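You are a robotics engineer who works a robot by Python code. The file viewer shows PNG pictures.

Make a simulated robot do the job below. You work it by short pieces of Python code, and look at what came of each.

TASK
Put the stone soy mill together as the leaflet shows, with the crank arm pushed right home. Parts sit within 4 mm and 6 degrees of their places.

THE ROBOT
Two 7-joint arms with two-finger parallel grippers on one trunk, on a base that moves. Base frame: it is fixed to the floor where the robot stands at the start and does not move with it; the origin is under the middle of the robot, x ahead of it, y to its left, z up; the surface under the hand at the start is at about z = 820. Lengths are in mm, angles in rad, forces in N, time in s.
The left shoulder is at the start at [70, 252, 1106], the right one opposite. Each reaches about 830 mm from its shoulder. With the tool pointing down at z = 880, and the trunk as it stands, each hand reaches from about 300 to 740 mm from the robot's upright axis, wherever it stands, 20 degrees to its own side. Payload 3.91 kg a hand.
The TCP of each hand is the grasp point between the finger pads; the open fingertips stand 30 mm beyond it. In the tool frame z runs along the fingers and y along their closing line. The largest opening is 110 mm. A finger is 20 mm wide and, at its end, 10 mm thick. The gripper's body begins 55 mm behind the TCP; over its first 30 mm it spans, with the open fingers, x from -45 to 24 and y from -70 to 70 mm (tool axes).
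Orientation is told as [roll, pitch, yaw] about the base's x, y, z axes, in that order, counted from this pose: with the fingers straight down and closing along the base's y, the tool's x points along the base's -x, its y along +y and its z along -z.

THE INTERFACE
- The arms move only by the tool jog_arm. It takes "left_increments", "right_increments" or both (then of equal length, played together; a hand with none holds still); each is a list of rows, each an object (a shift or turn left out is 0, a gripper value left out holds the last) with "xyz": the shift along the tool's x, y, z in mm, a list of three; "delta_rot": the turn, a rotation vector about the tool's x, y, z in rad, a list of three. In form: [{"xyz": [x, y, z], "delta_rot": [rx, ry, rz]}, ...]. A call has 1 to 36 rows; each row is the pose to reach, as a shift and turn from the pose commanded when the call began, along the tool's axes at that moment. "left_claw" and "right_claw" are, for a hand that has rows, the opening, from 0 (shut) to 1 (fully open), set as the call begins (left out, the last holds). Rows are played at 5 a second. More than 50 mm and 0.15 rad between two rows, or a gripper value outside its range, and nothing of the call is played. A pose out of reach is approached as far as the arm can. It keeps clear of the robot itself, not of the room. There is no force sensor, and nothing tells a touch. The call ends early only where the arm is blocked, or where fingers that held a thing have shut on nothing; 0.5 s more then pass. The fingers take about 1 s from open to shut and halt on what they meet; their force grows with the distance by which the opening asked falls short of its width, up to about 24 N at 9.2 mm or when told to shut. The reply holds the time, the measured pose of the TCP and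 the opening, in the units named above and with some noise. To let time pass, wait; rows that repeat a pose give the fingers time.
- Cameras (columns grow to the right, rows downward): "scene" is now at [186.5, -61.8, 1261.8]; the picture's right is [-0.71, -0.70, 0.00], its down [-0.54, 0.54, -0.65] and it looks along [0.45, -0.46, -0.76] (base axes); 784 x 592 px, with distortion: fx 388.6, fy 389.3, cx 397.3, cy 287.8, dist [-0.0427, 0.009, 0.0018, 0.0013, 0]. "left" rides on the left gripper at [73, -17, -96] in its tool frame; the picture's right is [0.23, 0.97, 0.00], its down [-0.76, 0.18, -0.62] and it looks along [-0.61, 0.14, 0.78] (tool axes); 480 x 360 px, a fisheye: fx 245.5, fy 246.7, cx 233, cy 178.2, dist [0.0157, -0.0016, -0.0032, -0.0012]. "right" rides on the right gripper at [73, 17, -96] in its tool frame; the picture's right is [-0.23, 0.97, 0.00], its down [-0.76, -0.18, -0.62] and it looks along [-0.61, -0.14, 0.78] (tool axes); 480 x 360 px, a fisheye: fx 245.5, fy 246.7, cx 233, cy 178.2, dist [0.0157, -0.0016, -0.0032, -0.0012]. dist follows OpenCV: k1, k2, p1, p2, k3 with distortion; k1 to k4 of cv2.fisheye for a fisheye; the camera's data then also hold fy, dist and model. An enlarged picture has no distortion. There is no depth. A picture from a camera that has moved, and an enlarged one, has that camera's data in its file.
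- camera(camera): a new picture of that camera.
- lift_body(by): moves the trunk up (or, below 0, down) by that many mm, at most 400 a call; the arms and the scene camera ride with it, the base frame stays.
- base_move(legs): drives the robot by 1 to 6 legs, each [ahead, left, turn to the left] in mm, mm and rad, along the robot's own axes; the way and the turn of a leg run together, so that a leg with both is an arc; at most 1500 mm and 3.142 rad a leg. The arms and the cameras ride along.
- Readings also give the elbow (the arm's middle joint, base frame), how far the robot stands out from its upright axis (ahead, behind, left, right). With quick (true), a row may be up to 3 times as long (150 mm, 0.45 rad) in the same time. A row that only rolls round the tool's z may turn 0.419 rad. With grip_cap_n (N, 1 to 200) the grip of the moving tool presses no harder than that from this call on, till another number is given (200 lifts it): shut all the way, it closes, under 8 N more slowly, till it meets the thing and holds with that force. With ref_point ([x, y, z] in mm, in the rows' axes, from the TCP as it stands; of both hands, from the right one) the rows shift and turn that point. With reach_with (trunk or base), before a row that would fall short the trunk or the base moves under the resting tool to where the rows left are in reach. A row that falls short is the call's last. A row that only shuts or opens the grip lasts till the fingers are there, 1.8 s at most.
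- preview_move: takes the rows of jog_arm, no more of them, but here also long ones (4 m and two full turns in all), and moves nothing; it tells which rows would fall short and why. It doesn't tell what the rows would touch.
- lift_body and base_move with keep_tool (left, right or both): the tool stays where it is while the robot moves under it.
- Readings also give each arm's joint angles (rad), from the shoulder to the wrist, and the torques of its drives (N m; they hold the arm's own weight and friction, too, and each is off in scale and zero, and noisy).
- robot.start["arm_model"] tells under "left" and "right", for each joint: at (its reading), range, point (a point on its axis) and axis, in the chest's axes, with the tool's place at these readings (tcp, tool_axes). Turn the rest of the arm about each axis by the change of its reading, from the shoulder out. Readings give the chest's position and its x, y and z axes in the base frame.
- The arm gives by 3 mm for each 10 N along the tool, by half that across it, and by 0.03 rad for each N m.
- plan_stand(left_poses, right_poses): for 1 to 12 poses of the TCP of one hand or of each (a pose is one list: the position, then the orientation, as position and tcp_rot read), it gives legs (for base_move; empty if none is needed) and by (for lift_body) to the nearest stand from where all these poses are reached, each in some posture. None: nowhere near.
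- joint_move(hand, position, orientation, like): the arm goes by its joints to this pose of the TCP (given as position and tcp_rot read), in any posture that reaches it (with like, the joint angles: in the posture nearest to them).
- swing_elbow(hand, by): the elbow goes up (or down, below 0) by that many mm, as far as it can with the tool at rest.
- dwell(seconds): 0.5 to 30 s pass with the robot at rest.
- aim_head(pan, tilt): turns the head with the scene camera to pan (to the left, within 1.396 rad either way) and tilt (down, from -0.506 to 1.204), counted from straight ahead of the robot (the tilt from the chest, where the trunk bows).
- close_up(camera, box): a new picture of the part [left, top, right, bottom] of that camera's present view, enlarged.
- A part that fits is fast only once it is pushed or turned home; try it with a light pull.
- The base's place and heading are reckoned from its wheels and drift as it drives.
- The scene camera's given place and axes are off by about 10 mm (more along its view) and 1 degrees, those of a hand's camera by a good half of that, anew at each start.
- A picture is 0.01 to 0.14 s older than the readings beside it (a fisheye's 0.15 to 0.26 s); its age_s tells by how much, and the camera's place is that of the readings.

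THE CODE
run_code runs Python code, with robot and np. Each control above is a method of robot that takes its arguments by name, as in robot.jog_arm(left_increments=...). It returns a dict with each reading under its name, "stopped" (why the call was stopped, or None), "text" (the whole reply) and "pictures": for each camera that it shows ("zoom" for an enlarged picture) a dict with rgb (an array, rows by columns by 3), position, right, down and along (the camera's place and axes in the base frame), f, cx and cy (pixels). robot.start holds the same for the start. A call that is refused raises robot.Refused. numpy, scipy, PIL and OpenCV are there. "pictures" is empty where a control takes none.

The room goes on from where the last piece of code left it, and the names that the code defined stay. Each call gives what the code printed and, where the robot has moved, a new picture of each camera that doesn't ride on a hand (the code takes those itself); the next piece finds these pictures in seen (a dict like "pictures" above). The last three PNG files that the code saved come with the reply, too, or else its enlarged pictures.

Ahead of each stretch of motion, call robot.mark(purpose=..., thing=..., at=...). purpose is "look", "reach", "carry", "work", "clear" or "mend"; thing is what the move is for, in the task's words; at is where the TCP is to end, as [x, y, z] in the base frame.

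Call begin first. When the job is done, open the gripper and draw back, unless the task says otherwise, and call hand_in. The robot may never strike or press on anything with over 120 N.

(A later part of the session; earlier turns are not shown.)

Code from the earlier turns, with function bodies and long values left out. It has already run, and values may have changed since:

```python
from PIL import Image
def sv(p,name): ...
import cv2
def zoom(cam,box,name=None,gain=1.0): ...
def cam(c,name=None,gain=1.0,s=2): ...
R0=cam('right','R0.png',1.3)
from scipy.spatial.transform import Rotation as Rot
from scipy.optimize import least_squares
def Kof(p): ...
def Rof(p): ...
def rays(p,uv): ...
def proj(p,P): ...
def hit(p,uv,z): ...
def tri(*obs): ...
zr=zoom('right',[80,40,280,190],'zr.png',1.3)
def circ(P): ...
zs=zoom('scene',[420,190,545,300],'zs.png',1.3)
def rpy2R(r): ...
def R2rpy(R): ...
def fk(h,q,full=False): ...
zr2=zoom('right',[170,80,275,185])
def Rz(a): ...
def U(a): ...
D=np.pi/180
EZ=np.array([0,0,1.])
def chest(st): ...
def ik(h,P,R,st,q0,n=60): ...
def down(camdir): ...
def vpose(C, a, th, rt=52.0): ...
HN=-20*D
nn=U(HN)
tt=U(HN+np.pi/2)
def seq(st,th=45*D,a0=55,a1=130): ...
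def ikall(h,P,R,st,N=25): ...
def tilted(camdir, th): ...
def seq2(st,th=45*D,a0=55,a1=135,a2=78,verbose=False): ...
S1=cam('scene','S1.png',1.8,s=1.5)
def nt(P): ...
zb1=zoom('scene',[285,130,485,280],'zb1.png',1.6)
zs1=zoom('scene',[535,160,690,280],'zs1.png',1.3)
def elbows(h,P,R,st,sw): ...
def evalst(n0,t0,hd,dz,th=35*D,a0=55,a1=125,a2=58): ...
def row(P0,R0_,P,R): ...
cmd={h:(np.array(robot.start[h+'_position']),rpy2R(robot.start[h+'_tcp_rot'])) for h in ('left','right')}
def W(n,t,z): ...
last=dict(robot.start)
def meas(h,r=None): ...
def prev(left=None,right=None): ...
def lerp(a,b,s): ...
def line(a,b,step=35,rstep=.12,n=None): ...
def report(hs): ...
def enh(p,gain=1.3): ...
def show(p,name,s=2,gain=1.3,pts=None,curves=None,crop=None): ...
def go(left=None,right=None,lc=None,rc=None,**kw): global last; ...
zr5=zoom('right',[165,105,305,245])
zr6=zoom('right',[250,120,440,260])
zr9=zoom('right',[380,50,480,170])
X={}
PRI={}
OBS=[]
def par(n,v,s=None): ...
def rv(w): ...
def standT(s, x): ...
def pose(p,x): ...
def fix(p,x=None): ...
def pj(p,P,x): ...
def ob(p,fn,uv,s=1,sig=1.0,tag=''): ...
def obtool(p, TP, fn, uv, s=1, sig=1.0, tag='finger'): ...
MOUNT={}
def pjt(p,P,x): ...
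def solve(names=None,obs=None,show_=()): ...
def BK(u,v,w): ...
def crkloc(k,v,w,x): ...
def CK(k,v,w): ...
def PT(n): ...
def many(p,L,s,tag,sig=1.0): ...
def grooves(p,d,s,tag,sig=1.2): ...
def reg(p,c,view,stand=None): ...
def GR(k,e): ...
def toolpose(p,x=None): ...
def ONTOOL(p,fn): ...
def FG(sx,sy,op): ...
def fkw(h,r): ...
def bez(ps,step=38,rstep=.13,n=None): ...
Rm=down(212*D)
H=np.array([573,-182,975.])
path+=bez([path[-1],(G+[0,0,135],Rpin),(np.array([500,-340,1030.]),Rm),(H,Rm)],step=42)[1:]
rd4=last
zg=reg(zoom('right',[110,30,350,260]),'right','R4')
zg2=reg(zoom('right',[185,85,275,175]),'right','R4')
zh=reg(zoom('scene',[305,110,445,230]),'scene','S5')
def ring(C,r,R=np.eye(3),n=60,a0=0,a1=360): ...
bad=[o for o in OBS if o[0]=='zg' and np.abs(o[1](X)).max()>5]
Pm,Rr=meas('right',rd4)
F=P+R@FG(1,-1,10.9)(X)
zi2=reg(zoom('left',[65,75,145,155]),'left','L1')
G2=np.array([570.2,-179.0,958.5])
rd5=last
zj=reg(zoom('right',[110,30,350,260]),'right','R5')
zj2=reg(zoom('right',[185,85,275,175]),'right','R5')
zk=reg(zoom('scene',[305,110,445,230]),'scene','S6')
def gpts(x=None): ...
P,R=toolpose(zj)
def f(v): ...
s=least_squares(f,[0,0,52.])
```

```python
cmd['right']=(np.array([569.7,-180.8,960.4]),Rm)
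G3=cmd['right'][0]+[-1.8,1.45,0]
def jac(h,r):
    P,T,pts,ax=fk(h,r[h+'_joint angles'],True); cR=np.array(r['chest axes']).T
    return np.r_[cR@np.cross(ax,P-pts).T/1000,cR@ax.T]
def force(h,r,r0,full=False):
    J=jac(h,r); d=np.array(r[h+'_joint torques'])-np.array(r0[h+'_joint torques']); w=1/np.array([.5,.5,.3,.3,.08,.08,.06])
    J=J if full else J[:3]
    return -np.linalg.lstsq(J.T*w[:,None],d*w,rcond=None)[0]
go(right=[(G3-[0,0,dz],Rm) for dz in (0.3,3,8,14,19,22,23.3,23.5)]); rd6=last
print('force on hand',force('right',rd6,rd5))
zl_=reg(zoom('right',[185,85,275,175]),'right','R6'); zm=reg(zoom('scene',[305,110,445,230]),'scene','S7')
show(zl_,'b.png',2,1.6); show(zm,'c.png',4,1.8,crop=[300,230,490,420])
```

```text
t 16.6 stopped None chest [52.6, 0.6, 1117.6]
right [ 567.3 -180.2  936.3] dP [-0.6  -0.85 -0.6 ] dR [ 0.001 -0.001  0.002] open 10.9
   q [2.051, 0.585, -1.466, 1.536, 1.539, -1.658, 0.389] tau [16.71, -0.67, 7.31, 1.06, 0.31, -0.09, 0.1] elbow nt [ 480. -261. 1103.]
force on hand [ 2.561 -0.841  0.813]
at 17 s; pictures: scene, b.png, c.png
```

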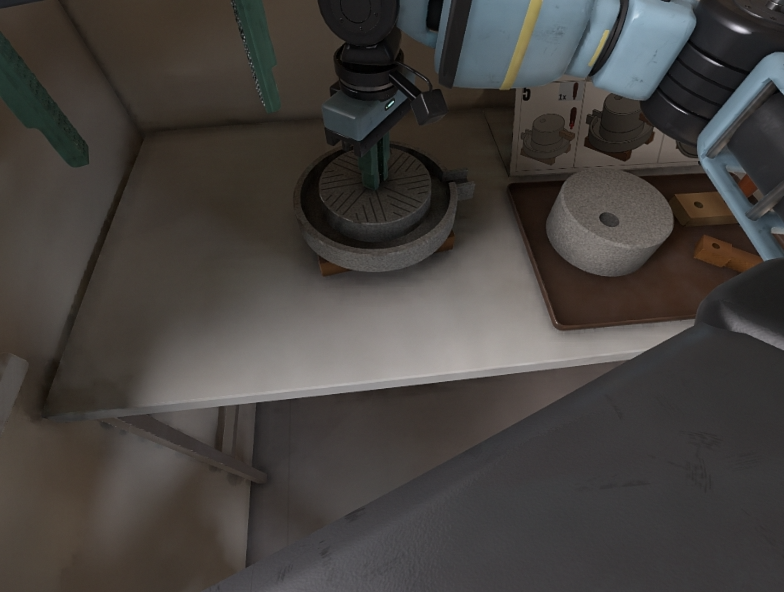

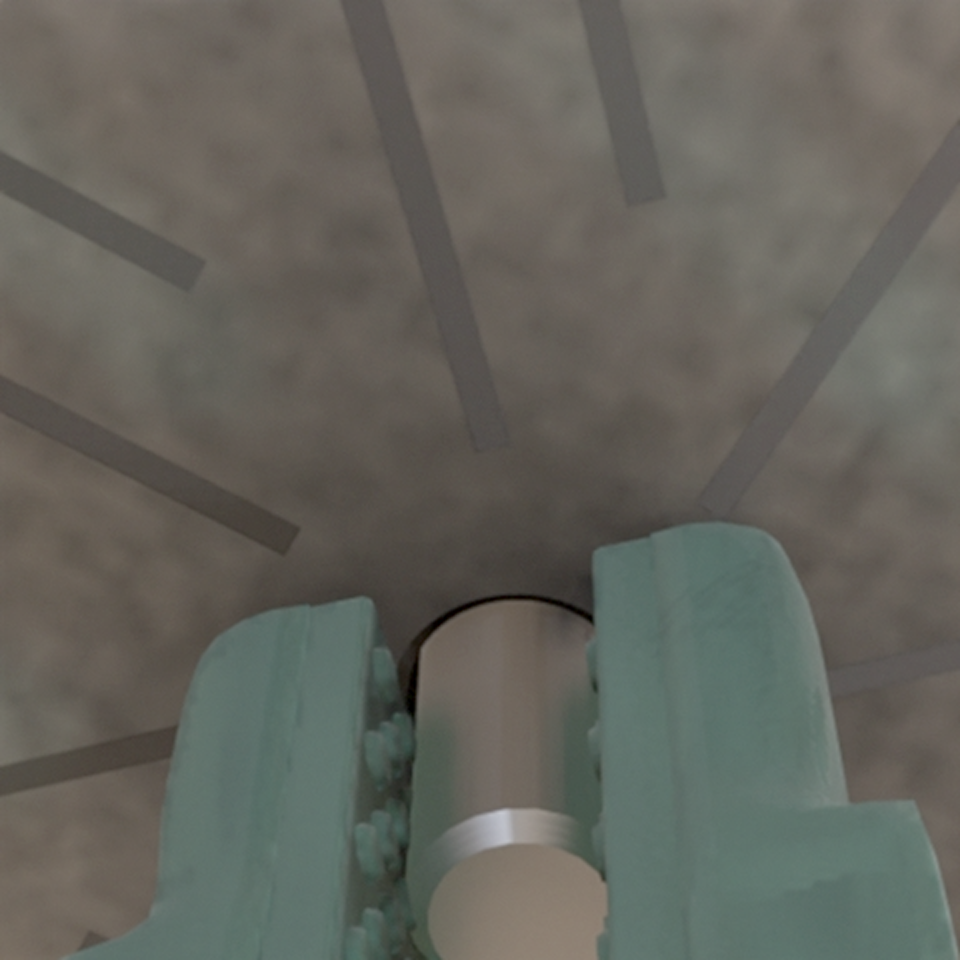

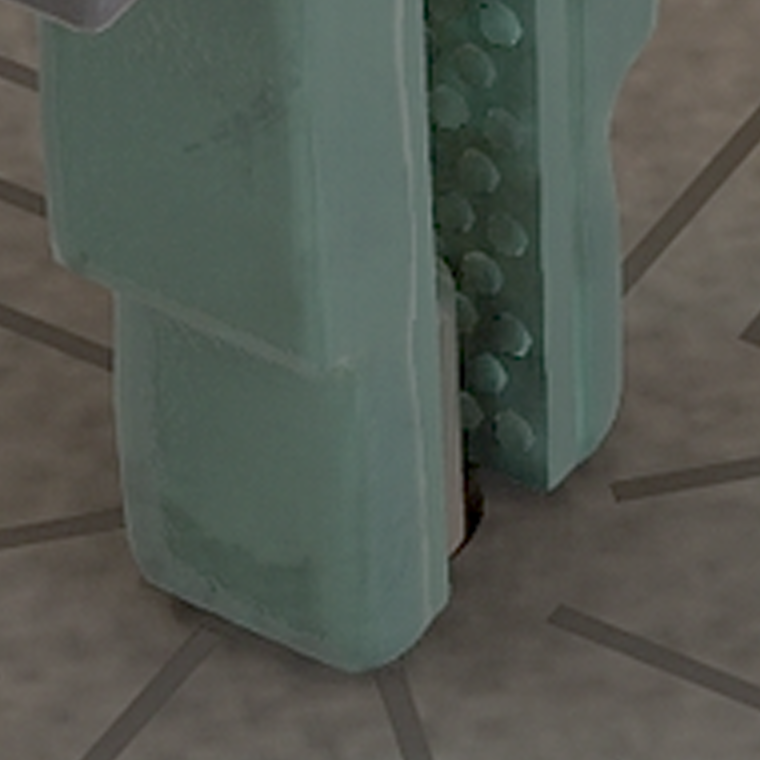

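```python
robot.mark(purpose='clear',thing='steel pivot pin',at=[568,-179,1000])
go(right=[cmd['right']],rc=0.3); rd7=last
zn=reg(zoom('right',[185,95,275,185]),'right','R7'); zo=reg(zoom('scene',[305,110,445,230]),'scene','S8')
cv=[ring(X['mill'][:3]+[0,0,h_],4.6) for h_ in (18,)]
show(zn,'b.png',2,1.6); show(zo,'c.png',4,1.8,crop=[300,230,490,420],curves=[pj(zh,c_,X) for c_ in cv])
```

```text
t 17.2 stopped None chest [52.3, 0.7, 1117.6]
right [ 567.2 -180.1  936.2] dP [-0.7  -0.75 -0.7 ] dR [ 0.001 -0.001  0.002] open 32.7
   q [2.051, 0.585, -1.466, 1.534, 1.539, -1.656, 0.387] tau [17.17, -1.07, 7.56, 0.26, -0.09, -0.02, 0.07] elbow nt [ 480. -261. 1103.]
at 17 s; pictures: scene, b.png, c.png
```

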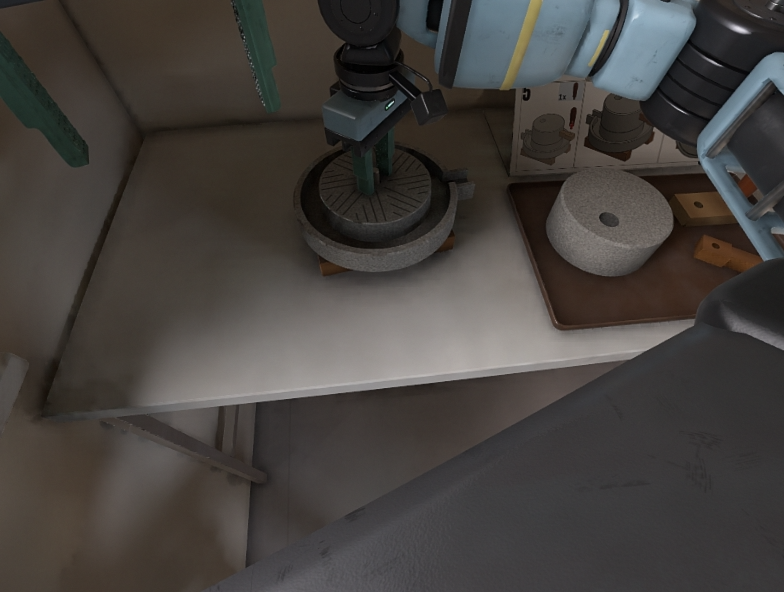

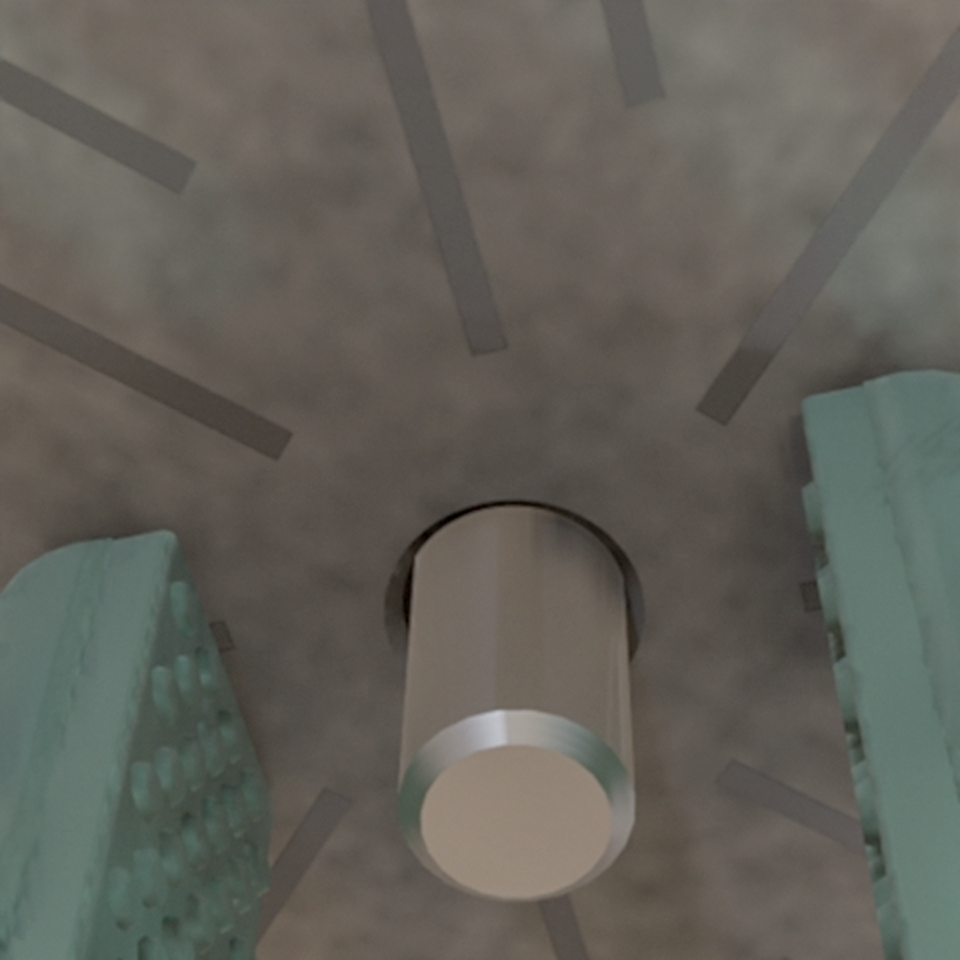

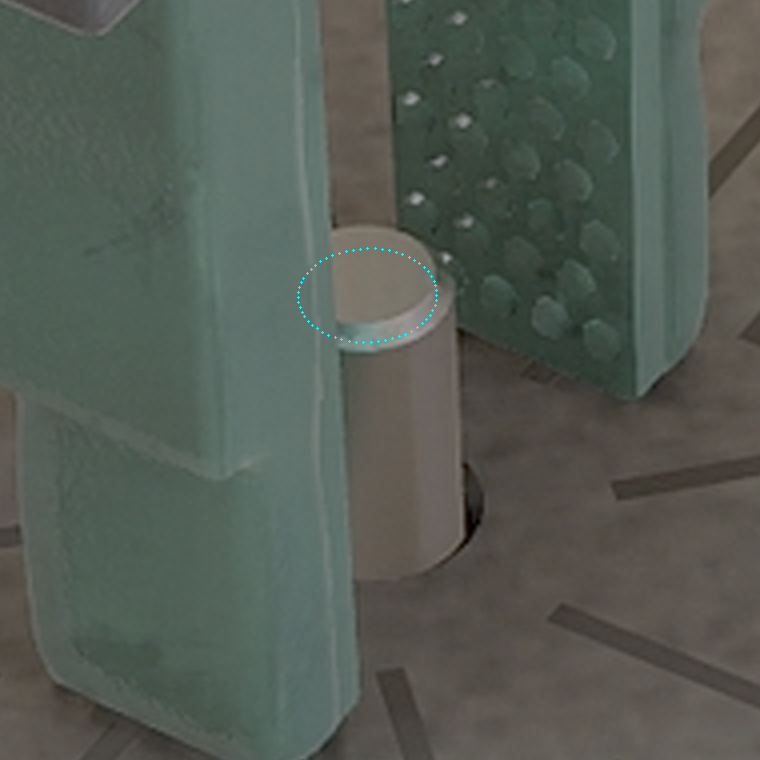

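```python
M3=X['mill'][:3]
im1=show(zg2,None,5,3.0,crop=[220,135,355,260]); 
im2=show(zg2,None,5,3.0,crop=[220,135,355,260],curves=[pj(zg2,ring(M3-[0,0,d_],6.4),X) for d_ in (22,26)])
Image.fromarray(np.hstack([cv2.GaussianBlur(im1,(0,0),4),im2])).save('a.png')
from scipy.ndimage import map_coordinates, gaussian_filter
def edges(p,curve,w=6,sm=1.0,along=4,minS=0.0,sign=0):
    uv=pj(p,curve(X),X); tg=np.gradient(uv,axis=0); tg/=np.linalg.norm(tg,axis=1)[:,None]; nr=np.c_[tg[:,1],-tg[:,0]]
    im=np.stack([gaussian_filter(np.log(p['rgb'][...,k]+12.),sm) for k in range(3)],-1); s=np.arange(-w,w+.01,.25); al=np.arange(-along,along+1)
    idx=[];pts=[]
    for i in range(len(uv)):
        g=uv[i]+s[:,None,None]*nr[i]+al[None,:,None]*tg[i]
        if g.min()<1 or g[...,0].max()>im.shape[1]-2 or g[...,1].max()>im.shape[0]-2: continue
        pr=np.stack([map_coordinates(im[...,k],[g[...,1],g[...,0]],order=1).mean(1) for k in range(3)],-1)
        gr=gaussian_filter(np.gradient(pr,axis=0),(2,0)); e=np.linalg.norm(gr,axis=1) if not sign else sign*gr.sum(1); j=e.argmax()
        if 0<j<len(s)-1 and e[j]>minS: idx.append(i); pts.append(uv[i]+s[j]*nr[i])
    return np.array(idx,int),np.array(pts).reshape(-1,2),nr[idx]
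def eob(p,curve,tag,sig=1.0,**kw):
    idx,pts,nr=edges(p,curve,**kw)
    return (tag,lambda x:((pj(p,curve(x)[idx],x)-pts)*nr).sum(1)/sig),pts
def circ_ob(p,cf,uvs,s,tag,sig=1.0):  # picked points on a circle; cf(x)->(centre,radius,R)
    uvs=(np.array(uvs,float)+.5)/s-.5
    def f(x):
        C,r,R=cf(x); o,Rc=pose(p,x); k=p['f']*(1+x['f_'+p['_c']][0]); d=np.c_[(uvs-[p['cx'],p['cy']])/k,np.ones(len(uvs))]@Rc.T
        def rad(d):
            Q=o+d*(((C-o)@R[:,2])/(d@R[:,2]))[:,None]; return np.linalg.norm(Q-C,axis=1)-r
        e=rad(d); g=np.hypot(rad(d+Rc[:,0]/k)-e,rad(d+Rc[:,1]/k)-e); return e/g/sig
    return (tag,f)
par('stn',[402,-463,72.5,2.5]); I3=np.eye(3)
top=lambda x:(np.r_[x['stn'][:2],x['feed'][2]],x['stn'][2]-x['stn'][3],I3)
sh=lambda x:(np.r_[x['stn'][:2],x['feed'][2]-x['stn'][3]],x['stn'][2],I3)
bot=lambda x:(np.r_[x['stn'][:2],x['zt'][0]+x['stb'][0]],x['stn'][2],I3); par('stb',1.5)
tmp=[circ_ob(zs,top,[(420,393),(250,343),(560,378),(360,48),(200,90)],1,'a'),circ_ob(zs,sh,[(430,409),(124,200),(668,265)],1,'a'),circ_ob(zs,bot,[(380,563),(200,503),(540,521)],1,'a'),
     circ_ob(zr,sh,[(551,640),(885,650)],2,'b'),circ_ob(zr,top,[(715,789)],2,'b'),circ_ob(zr,bot,[(722,447)],2,'b')]
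solve(['stn','stb'],tmp)
def arc(cf,a0,a1,n=25): return lambda x:ring(*cf(x),n,a0,a1)
new=[];pp={}
for nm,p,L in (('zs',zs,[(top,60,180,2),(top,-100,-20,3),(bot,50,180,4)]),('zs1',zs1,[(top,60,180,2),(top,-100,-20,3),(bot,50,180,4)]),('zr2',zr2,[(top,-40,30,2),(bot,110,220,3),(sh,50,80,2),(sh,-110,-80,2)]),('zr6',zr6,[(bot,200,260,3),(top,200,255,2)])):
    pp[nm]=[]
    for cf,a0,a1,w in L:
        o,pts=eob(p,arc(cf,a0,a1,14),'stone_'+nm,1.5,w=w+1); new.append(o); pp[nm].append(pts)
OBS+=new
solve(show_=('stn','stb','feed','zt','mill','cam_scene','cam_right'))
d=X['feed'][:2]-X['stn'][:2]; print('feed r,angle',np.linalg.norm(d),np.arctan2(d[1],d[0])/D)
show(zs,'b.png',1,curves=[pj(zs,ring(*cf(X)),X) for cf in (top,bot)],pts=np.vstack(pp['zs']))
show(zr5,'c.png',5,1.8,crop=[300,240,420,420])
```

```text
{'a': (11, 2.4), 'b': (4, 0.58)}
stn [ 406.5119 -463.9752   74.9103    2.8271] +- [0.168 0.221 0.162 0.209]
stb [1.3061] +- [0.424]
{'zr4': (12, 0.58), 'zr1': (32, 0.49), 'zp': (34, 0.61), 'zp1': (30, 0.75), 'zr8': (16, 0.28), 'zr7': (8, 0.45), 'lb': (8, 0.93), 'zr': (4, 0.49), 'zr6': (2, 0.21), 'zs': (4, 0.06), 'zb1': (32, 0.52), 'z3': (32, 0.66), 'zl1': (20, 0.42), 'za': (6, 0.34), 'zb_2': (26, 0.49), 'zc': (10, 0.41), 'finger': (16, 0.56), 'zd2': (16, 0.63), 'zd': (4, 0.56), 'ze': (10, 0.44), 'zef': (4, 0.98), 'zg': (22, 0.53), 'zg2': (10, 0.44), 'zh': (28, 0.45), 'zj': (10, 0.44), 'zj2': (10, 0.6), 'zk': (28, 0.46), 'stone_zs': (42, 0.31), 'stone_zs1': (41, 0.32), 'stone_zr2': (46, 0.19), 'stone_zr6': (25, 0.73)}
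cam_scene [-5.9516 -6.2457 -7.7873  0.0027  0.0075 -0.0011] +- [1.159 1.04  1.591 0.001 0.002 0.002]
cam_right [ 0.4531 -3.1753  5.8342  0.0104 -0.0063 -0.0039] +- [0.304 0.44  0.62  0.002 0.002 0.002]
zt [824.52] +- [0.821]
mill [ 568.51 -179.17  905.2  -101.09] +- [0.731 0.613 0.993 0.142]
feed [ 388.83 -432.55  890.08] +- [0.609 0.572 0.798]
stn [ 406.8394 -464.0879   75.1954    3.1358] +- [0.567 0.515 0.202 0.207]
stb [0.8531] +- [0.463]
feed r,angle 36.31333702260324 119.73127593802691
at 17 s; pictures: a.png, b.png, c.png
```

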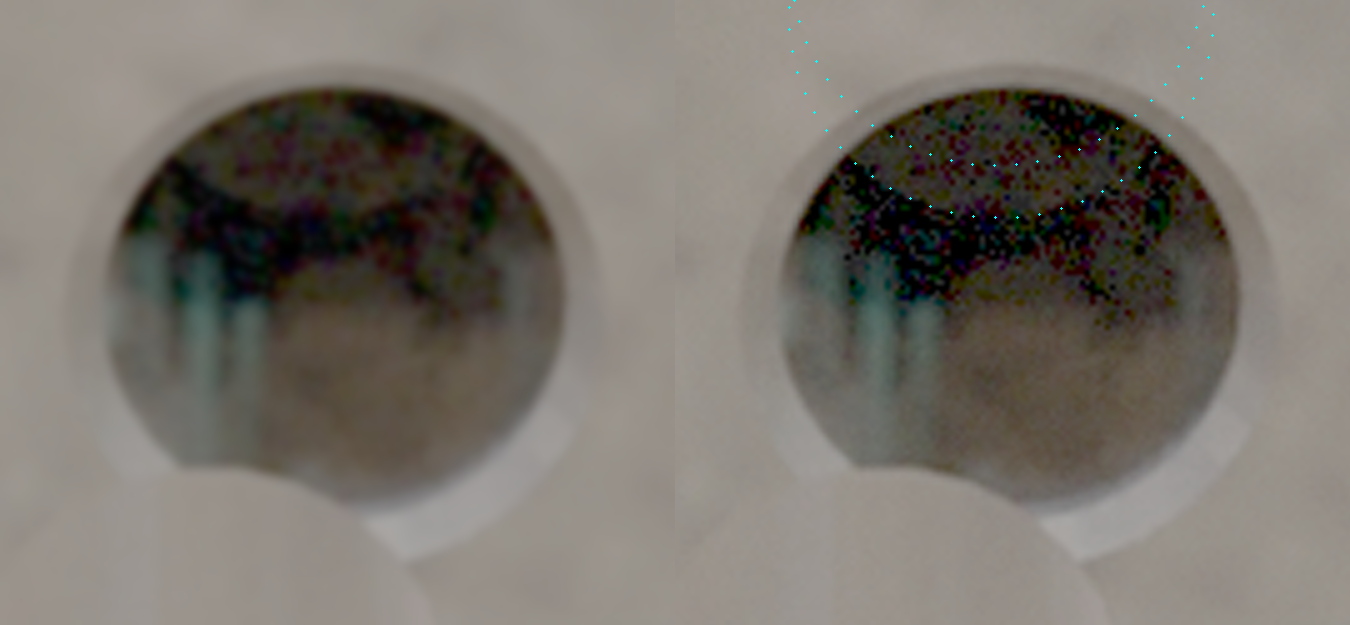

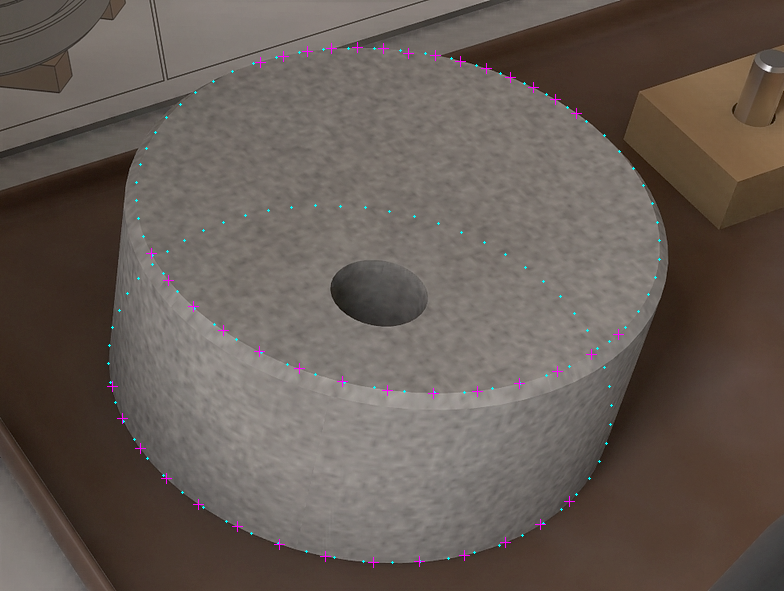

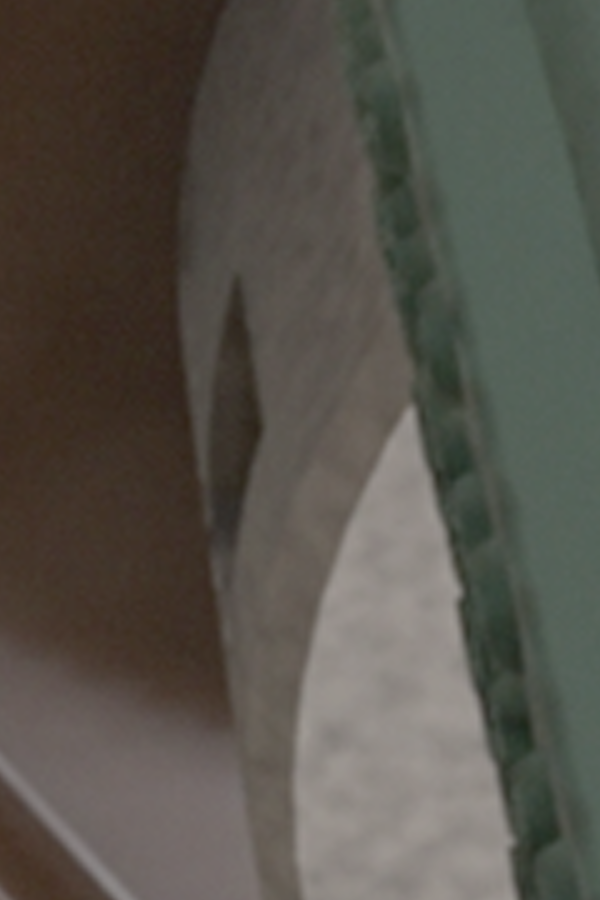

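```python
def hitcyl(p,uv,C,r):
    d=rays(p,uv)[0]; o=p['position']; a=d[:2]@d[:2]; e=o[:2]-C[:2]; b=e@d[:2]; disc=b*b-a*(e@e-r*r); P=o+d*(-b-np.sqrt(max(disc,0)))/a
    return P,np.arctan2(P[1]-C[1],P[0]-C[0])/D
for uv in [(300+238/5,240+270/5),(300+264/5,240+430/5)]:
    P,a=hitcyl(fix(zr5),uv,X['stn'],75.1); print('socket',P[2]-X['zt'][0],a)
q=fix(zr9)
for uv in [(425,770),(470,815),(615,780),(880,712),(812,585),(959,690)]:
    d=rays(q,np.array(uv)/2)[0]; print(uv,[(q['position']+d*((y-q['position'][1])/d[1])).round() for y in (-140,-90)])
for uv in [(513,872),(545,925),(715,888),(959,858)]:
    d=rays(q,np.array(uv)/2)[0]; print(uv,[(q['position']+d*((y-q['position'][1])/d[1])).round() for y in (50,120)])
print('wheel',hit(q,(610/2,645/2),0),hit(q,(535/2,700/2),0))
print('chair?',[nt(hit(q,(285/2,125/2),z)).round() for z in (0,300,450,700)])
print('right leg',nt(hit(fix(zr),(200,45),0)))
# spout notch corners on the rim
A,e1=tri((fix(zb1),(620,169)),(fix(zg),(46/2,210/2))); B,e2=tri((fix(zb1),(641,211)),(fix(zg),(69/2,95/2)))
print(A,e1,B,e2); m=(A+B)/2-X['mill'][:3]; print('spout dir',np.arctan2(m[1],m[0])/D,np.linalg.norm(m[:2]))
A=hit(fix(zb1),(153,575),X['zt'][0]-4); B=hit(fix(zb1),(658,468),X['zt'][0]-4); print('foot dir',np.arctan2(*(B-A)[1::-1])/D)
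for n in ('lf1','lf2','lf3','lf4'): print(n,nt(X[n]))
print('stone',nt(np.r_[X['stn'][:2],0]),'mill',nt(X['mill'][:3]))
q=fix(S1)
for uv in [(42,415),(143,133),(300,388),(640,352),(485,108),(300,122),(511,172)]: print(uv,nt(hit(q,uv,821)))
```

```text
socket 30.479205915732905 -68.16784451603117
socket 50.718440902537395 -68.28193326827007
(425, 770) [array([  80., -140.,  427.]), array([ 57., -90., 360.])]
(470, 815) [array([ 122., -140.,  540.]), array([103., -90., 485.])]
(615, 780) [array([  67., -140.,  627.]), array([ 42., -90., 580.])]
(880, 712) [array([   3., -140.,  719.]), array([-28., -90., 682.])]
(812, 585) [array([-101., -140.,  599.]), array([-142.,  -90.,  549.])]
(959, 690) [array([ -11., -140.,  737.]), array([-43., -90., 701.])]
(513, 872) [array([108.,  50., 462.]), array([ 87., 120., 398.])]
(545, 925) [array([154.,  50., 553.]), array([138., 120., 498.])]
(715, 888) [array([ 66.,  50., 628.]), array([ 41., 120., 581.])]
(959, 858) [array([  3.,  50., 712.]), array([-29., 120., 673.])]
wheel [-376.937  266.27     0.   ] [-257.587  241.491    0.   ]
chair? [array([-178., -804.,    0.]), array([  12., -720.,  300.]), array([ 107., -679.,  450.]), array([ 265., -609.,  700.])]
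right leg [ 395.349 -691.058    0.   ]
[ 559.16  -279.807  891.561] [0.1, 0.1] [ 538.253 -276.52   889.989] [0.0, 0.0]
spout dir -101.31054871348417 100.94914336918889
foot dir -100.91999951119901
lf1 [ 681.965 -611.831  832.834]
lf2 [ 711.182 -596.846  881.801]
lf3 [ 706.426 -468.868  873.543]
lf4 [ 714.52  -468.585  889.186]
stone [ 541.031 -296.953    0.   ] mill [595.502  26.071 905.199]
(42, 415) [349.505 429.585 821.   ]
(143, 133) [869.537 445.067 821.   ]
(300, 388) [353.544 134.646 821.   ]
(640, 352) [ 355.596 -281.464  821.   ]
(485, 108) [ 879.019 -206.525  821.   ]
(300, 122) [867.745 151.96  821.   ]
(511, 172) [ 691.581 -207.276  821.   ]
at 17 s; pictures: none, as the robot has not moved
```

```python
q=fix(zr9)
for uv in [(355,0),(320,75),(285,125),(242,240),(220,175),(162,0)]:
    print(uv,[nt(hit(q,np.array(uv)/2,z)).round() for z in (0,200,450,700)])
q=fix(R0)
for uv in [(120,0),(128,2),(132,0)]: print(uv,[nt(hit(q,uv,z)).round() for z in (0,200,450,700)])
def ortho(p,z,n_rng=(-500,700),t_rng=(600,-1300),k=.45):
    ns=np.linspace(n_rng[1],n_rng[0],int(abs(n_rng[1]-n_rng[0])*k)); ts=np.linspace(*t_rng,int(abs(t_rng[1]-t_rng[0])*k))
    Pw=ns[:,None,None]*nn+ts[None,:,None]*tt+EZ*z; q=fix(p); uv=proj(q,Pw.reshape(-1,3))
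    dd=Pw.reshape(-1,3)-q['position']; cs=dd@q['along']/np.linalg.norm(dd,axis=1); uv[cs<.3]=-10
    uv=uv.reshape(len(ns),len(ts),2).astype('float32'); return cv2.remap(enh(p,1.4),uv[...,0],uv[...,1],cv2.INTER_LINEAR)
Image.fromarray(np.vstack([np.maximum(ortho(zr9,450),0),ortho(R0,450)])).save('a.png')
show(R0,'b.png',5,1.5,crop=[30,0,200,60])
```

```text
(355, 0) [array([-274., -834.,    0.]), array([-130., -773.,  200.]), array([  50., -697.,  450.]), array([ 230., -620.,  700.])]
(320, 75) [array([-225., -811.,    0.]), array([ -90., -754.,  200.]), array([  79., -683.,  450.]), array([ 248., -612.,  700.])]
(285, 125) [array([-178., -804.,    0.]), array([ -51., -748.,  200.]), array([ 107., -679.,  450.]), array([ 265., -609.,  700.])]
(242, 240) [array([ -98., -752.,    0.]), array([  14., -706.,  200.]), array([ 154., -648.,  450.]), array([ 294., -590.,  700.])]
(220, 175) [array([ -96., -822.,    0.]), array([  15., -763.,  200.]), array([ 155., -689.,  450.]), array([ 295., -616.,  700.])]
(162, 0) [array([ -93., -984.,    0.]), array([  18., -896.,  200.]), array([ 157., -785.,  450.]), array([ 296., -675.,  700.])]
(120, 0) [array([ 270., -879.,    0.]), array([ 280., -787.,  200.]), array([ 292., -672.,  450.]), array([ 304., -557.,  700.])]
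(128, 2) [array([ 284., -835.,    0.]), array([ 292., -750.,  200.]), array([ 301., -643.,  450.]), array([ 310., -537.,  700.])]
(132, 0) [array([ 275., -813.,    0.]), array([ 284., -732.,  200.]), array([ 295., -630.,  450.]), array([ 306., -527.,  700.])]
at 17 s; pictures: a.png, b.png
```

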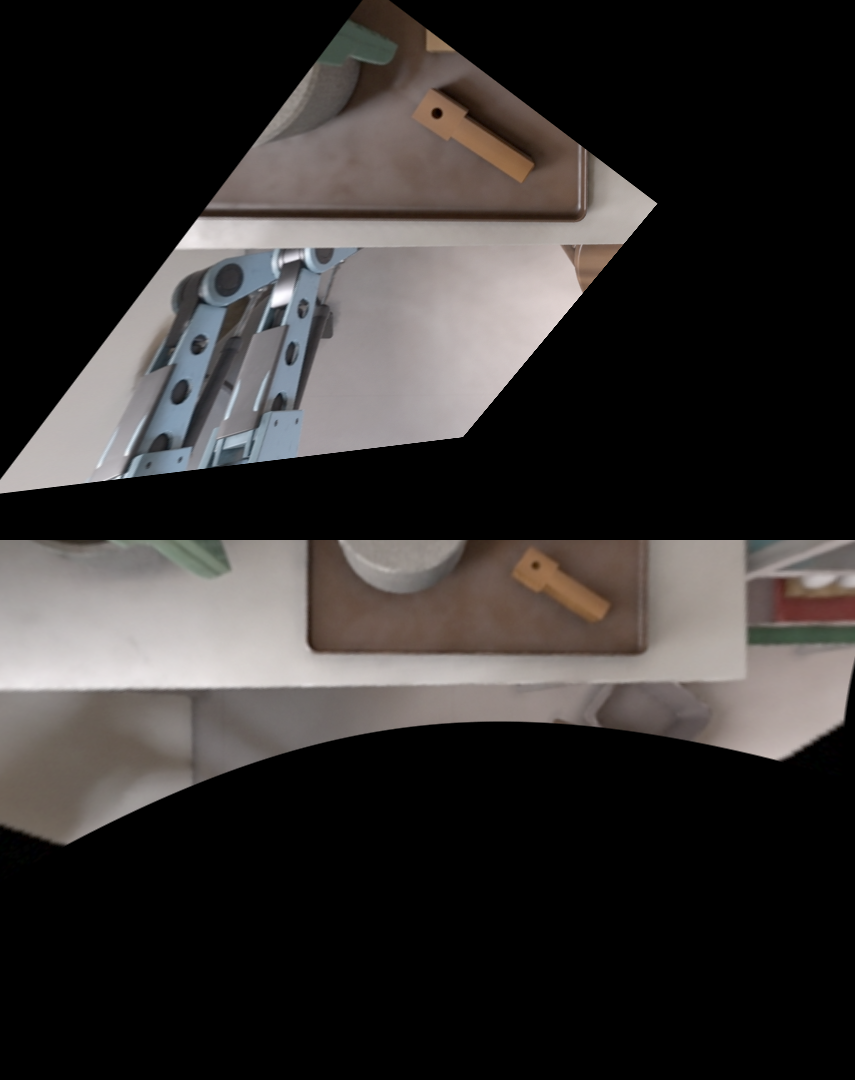

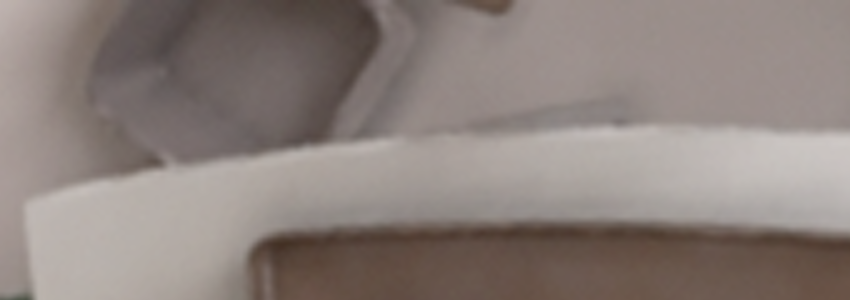

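```python
def vp(C,a,th,rt=51.,out=False):
    u=U(a); z=-u*np.sin(th)-EZ*np.cos(th); x=-u*np.cos(th)+EZ*np.sin(th)
    P=np.array(C)+u*rt-x*10-z*30
    if out: x=-x
    return P,np.c_[x,np.cross(z,x),z]
Sc=np.r_[X['stn'][:2],856.]; Mc=X['mill'][:3]+[0,0,856-824.5]
def stand(n0,t0,hd): p=W(n0,t0,0); return (p[0],p[1],HN+hd*D,0)
def torob(st,P): return Rz(-st[2])@(P-[st[0],st[1],0])
def sim(A,B,a0,thl,thr,verbose=True):
    c0=torob(A,Sc); c1=torob(B,Mc); r0=HN+a0*D-A[2]; r1=HN+(a0+139.2)*D-B[2]
    print(c0,r0/D,c1,r1/D)
    L=[(c0,r0)]+[(np.r_[(c0*(1-s)+c1*s)[:2],975],r0+(r1-r0)*s) for s in np.linspace(0,1,6)]+[(c1,r1)]
    for h,q in (('left',last['left_joint angles']),('right',[1.8,1.2,-1.4,2,1.6,-1.0,0])):
        for c_,a in L:
            P,R=vp(c_,a,thl*D) if h=='left' else vp(c_,a+np.pi,thr*D,out=True)
            q,e,m,el=ik(h,P,R,(0,0,0,0),q)
            if verbose: print(h[0],q,round(e,1),round(m,2),'elA',nt(Rz(A[2])@el+[A[0],A[1],0]).round(),'elB',nt(Rz(B[2])@el+[B[0],B[1],0]).round())
stA=stand(70,-200,-22); stB=stand(115,-215,34)
sim(stA,stB,28,27,25)
```

```text
[473.052  86.558 856.   ] 49.99999999999999 [533.159 -68.836 936.699] 133.2
l [ 1.97   0.629 -1.576  1.494 -1.187  1.424 -1.454] 0.0 0.58 elA [ 558.   59. 1074.] elB [ 173.  335. 1074.]
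l [ 2.235  0.628 -1.623  1.494 -0.986  1.538 -1.4  ] 0.0 0.47 elA [ 557.   60. 1148.] elB [ 172.  334. 1148.]
l [ 2.178  0.67  -1.528  1.624 -1.088  1.42  -1.03 ] 0.0 0.59 elA [ 556.   73. 1134.] elB [ 161.  341. 1134.]
l [ 2.129  0.68  -1.454  1.759 -1.238  1.319 -0.618] 0.0 0.69 elA [ 556.   76. 1123.] elB [ 158.  342. 1123.]
l [ 2.108  0.643 -1.421  1.875 -1.425  1.257 -0.165] 0.0 0.64 elA [ 559.   64. 1118.] elB [ 170.  338. 1118.]
l [ 2.128  0.549 -1.439  1.943 -1.617  1.251  0.309] 0.0 0.57 elA [ 562.   33. 1124.] elB [ 198.  323. 1124.]
l [ 2.189  0.397 -1.503  1.937 -1.76   1.289  0.766] 0.0 0.58 elA [ 561.  -17. 1142.] elB [ 238.  294. 1142.]
l [ 2.126  0.401 -1.551  1.953 -1.847  1.246  0.787] 0.0 0.56 elA [ 563.  -17. 1121.] elB [ 239.  296. 1121.]
r [ 1.91   0.354 -1.577  2.066  1.065 -1.302  0.88 ] 0.0 0.45 elA [ 303. -660. 1051.] elB [ 627. -279. 1051.]
r [ 2.193  0.35  -1.475  2.06   1.395 -1.352  0.873] 0.0 0.45 elA [ 306. -660. 1145.] elB [ 628. -276. 1145.]
r [ 2.121  0.502 -1.414  2.002  1.526 -1.305  0.356] 0.0 0.51 elA [ 274. -699. 1123.] elB [ 643. -325. 1123.]
r [ 2.078  0.576 -1.372  1.857  1.696 -1.33  -0.17 ] 0.0 0.66 elA [ 256. -716. 1111.] elB [ 647. -349. 1111.]
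r [ 2.079  0.575 -1.376  1.65   1.852 -1.418 -0.663] 0.0 0.59 elA [ 256. -716. 1111.] elB [ 647. -349. 1111.]
r [ 2.124  0.517 -1.441  1.398  1.977 -1.539 -1.125] 0.0 0.47 elA [ 271. -702. 1123.] elB [ 644. -330. 1123.]
r [ 2.184  0.408 -1.55   1.111  2.066 -1.677 -1.572] 0.0 0.33 elA [ 295. -675. 1139.] elB [ 634. -294. 1139.]
r [ 2.113  0.417 -1.543  1.132  2.016 -1.63  -1.585] 0.0 0.38 elA [ 294. -678. 1117.] elB [ 637. -296. 1117.]
at 17 s; pictures: none, as the robot has not moved
```

```python
THL,THR=27*D,25*D; A0=28
def both(C,a,rt,dzl=0,dzr=0): return vp(np.array(C)+[0,0,dzl],a,THL,rt),vp(np.array(C)+[0,0,dzr],a+np.pi,THR,rt,out=True)
c0=torob(stA,Sc); c1=torob(stB,Mc); r0=HN+A0*D-stA[2]; r1=HN+(A0+139.2)*D-stB[2]
cmd['right']=(np.array([567.9,-179.4,936.8]),Rm)
pre=both(np.r_[c0[:2],965],r0,64)
up=(cmd['right'][0]+[0,0,32],Rm)
Rp=[(cmd['right'][0]+[0,0,10],Rm),up]+bez([up,(up[0]+[-20,0,70],Rm),pre[1]],n=13)[1:]
Lp=bez([cmd['left'],lerp(cmd['left'],(pre[0][0]+[0,0,90],pre[0][1]),.8),pre[0]],n=len(Rp))
print(pre[0][0],pre[1][0],Rot.from_matrix(cmd['left'][1].T@pre[0][1]).magnitude())
for rt in (35,25):
    S_=[both(c0,r0,64),both(c0,r0,rt)]+[both(np.r_[(c0*(1-s)+c1*s)[:2],980],r0+(r1-r0)*s,rt) for s in np.linspace(0,1,9)]+[both(c1,r1,rt)]
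    print(rt,prev(left=Lp+[s[0] for s in S_],right=Rp+[s[1] for s in S_]))
e,d=elbows('left',*pre[0],(0,0,0,0),0); print('left elbow before driving',nt(e))
```

```text
[528.672 152.844 987.19 ] [417.938  20.877 987.963] 0.983232806081452
35 every row is in reach
25 every row is in reach
left elbow before driving [ 188.616  520.496 1132.887]
at 17 s; pictures: scene
```

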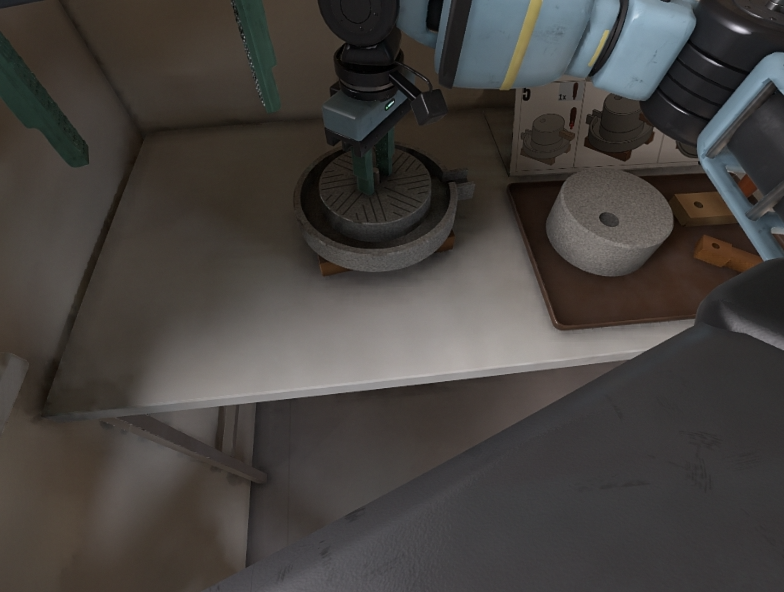

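```python
robot.mark(purpose='clear',thing='steel pivot pin',at=[450,-150,1000])
Rp=[(cmd['right'][0]+[0,0,10],Rm),up]+bez([up,(up[0]+[-20,0,60],Rm),(np.array([450,-150,1000.]),pre[1][1])])[1:]
print(prev(right=Rp))
go(right=Rp,rc=1.0)
zq=reg(zoom('scene',[305,110,445,230]),'scene','S9'); show(zq,'a.png',1,1.6)
def leg(A,B):
    th=B[2]-A[2]; d=(Rz(-A[2])@np.array([B[0]-A[0],B[1]-A[1],0]))[:2]
    V=np.array([[np.sin(th),-(1-np.cos(th))],[1-np.cos(th),np.sin(th)]])/th
    v=np.linalg.solve(V,d); return [float(v[0]),float(v[1]),float(th)]
print(stA,leg((0,0,0),stA))
robot.mark(purpose='reach',thing='upper stone',at=[float(v) for v in vp(Sc,HN+(A0+180)*D,THR,out=True)[0]])
last=robot.base_move(legs=[leg((0,0,0),stA)]); print(last['text'])
```

```text
every row is in reach
t 19.2 stopped None chest [51.8, -0.1, 1118.0]
right [ 447.8 -149.7 1001.9] dP [-2.2  0.3  1.9] dR [0.003 0.001 0.002] open 109.5
   q [2.044, 0.908, -1.302, 2.229, 1.513, -1.379, 0.459] tau [12.71, -1.15, 7.04, -0.61, -0.23, 0.32, 0.04] elbow nt [ 448. -365. 1106.]
(np.float64(-2.6255452101201797), np.float64(-211.87993418997848), -0.7330382858376183, 0) [75.1511419017484, -203.26845432073688, -0.7330382858376183]
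t: 22.0
left_position: [343.9, -511.6, 1139.3]
left_tcp_rot: [0.0, 0.0, -0.703]
left_opening: 109.9
left_joint angles: [2.32, 0.138, -1.192, 1.48, -1.351, 1.991, -1.707]
left_joint torques: [12.11, 0.54, 6.41, -1.26, 0.14, -0.04, 0.05]
left_elbow: [465.8, -261.4, 1196.7]
right_position: [238.7, -619.2, 1001.0]
right_tcp_rot: [0.006, -0.435, 0.168]
right_opening: 109.5
right_joint angles: [2.044, 0.908, -1.302, 2.229, 1.515, -1.381, 0.457]
right_joint torques: [12.8, -0.52, 7.1, -0.46, -0.27, 0.44, 0.07]
right_elbow: [-99.3, -785.6, 1106.5]
trunk travel left (down, up): [-372.0, 142.0]
robot x, y, heading: [-8.3, -215.7, -0.702]
stands out: [511.0, 300.0, 340.0, 567.0]
chest position: [35.3, -247.9, 1117.0]
chest axes: [[0.6649, -0.5658, -0.4877], [0.6482, 0.7615, 0.0004], [0.3711, -0.3163, 0.873]]
head pan, tilt: [-0.45, 1.0]
at 22 s; pictures: scene, a.png
```

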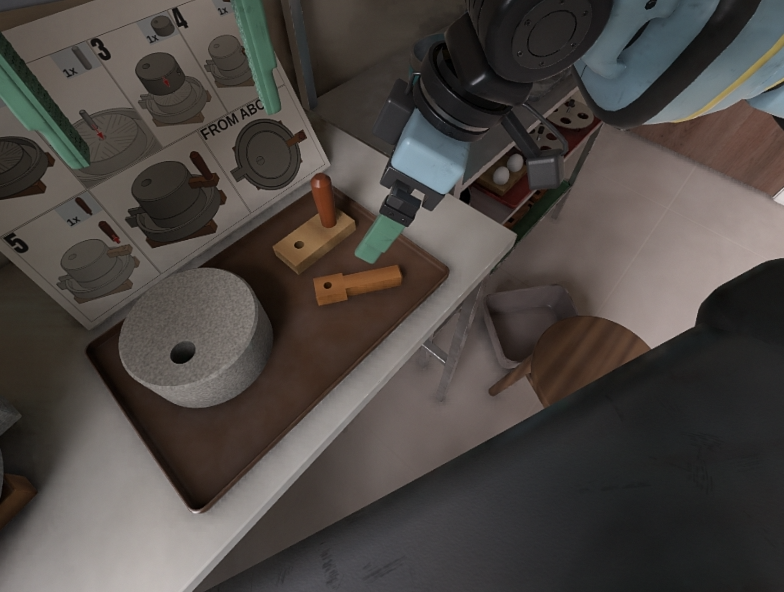

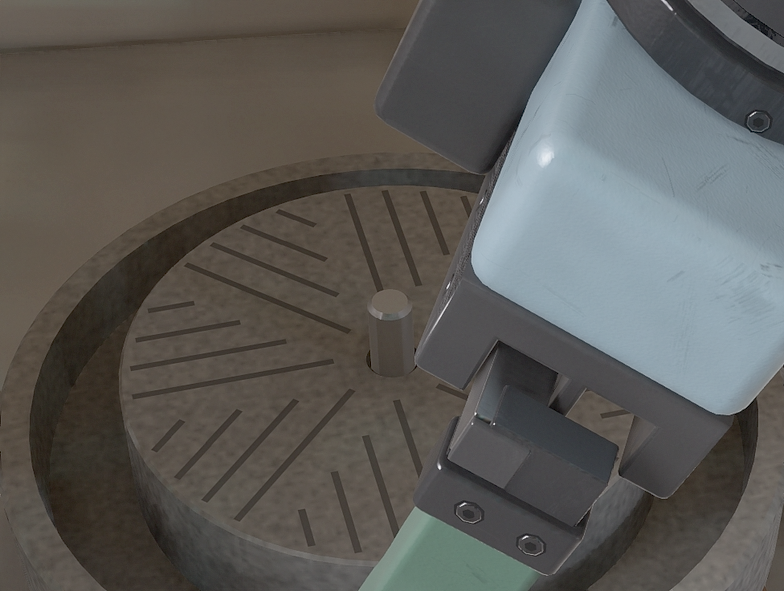

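```python
rdA=last
par('stA',[0,0,0],[10,10,.03])
sa1=reg(zoom('scene',[260,150,420,315]),'scene','SA','stA'); sa2=reg(zoom('scene',[105,255,290,420]),'scene','SA','stA')
LA=reg(cam('left'),'left','LA','stA'); RA=reg(cam('right'),'right','RA','stA')
def boxof(p,Pts,m=10):
    uv=pj(p,Pts,X); h,w=p['rgb'].shape[:2]
    return [int(max(0,uv[:,0].min()-m)),int(max(0,uv[:,1].min()-m)),int(min(w,uv[:,0].max()+m)),int(min(h,uv[:,1].max()+m))]
BKS=[BK(u,v,w) for u in(-1,1) for v in (-1,1) for w in (0,1)]; CKS=[CK(k,v,w) for k in 'oit' for v in (-1,1) for w in (0,1)]
la1=reg(zoom('left',boxof(LA,[f(X) for f in BKS+CKS]+[X['hnd']],5)),'left','LA','stA')
la2=reg(zoom('left',boxof(LA,np.vstack([ring(*top(X)),ring(*bot(X))]),12)),'left','LA','stA')
show(sa1,'a.png',1); show(la1,'b.png'); show(la2,'c.png')
```

```text
at 22 s; pictures: a.png, b.png, c.png
```

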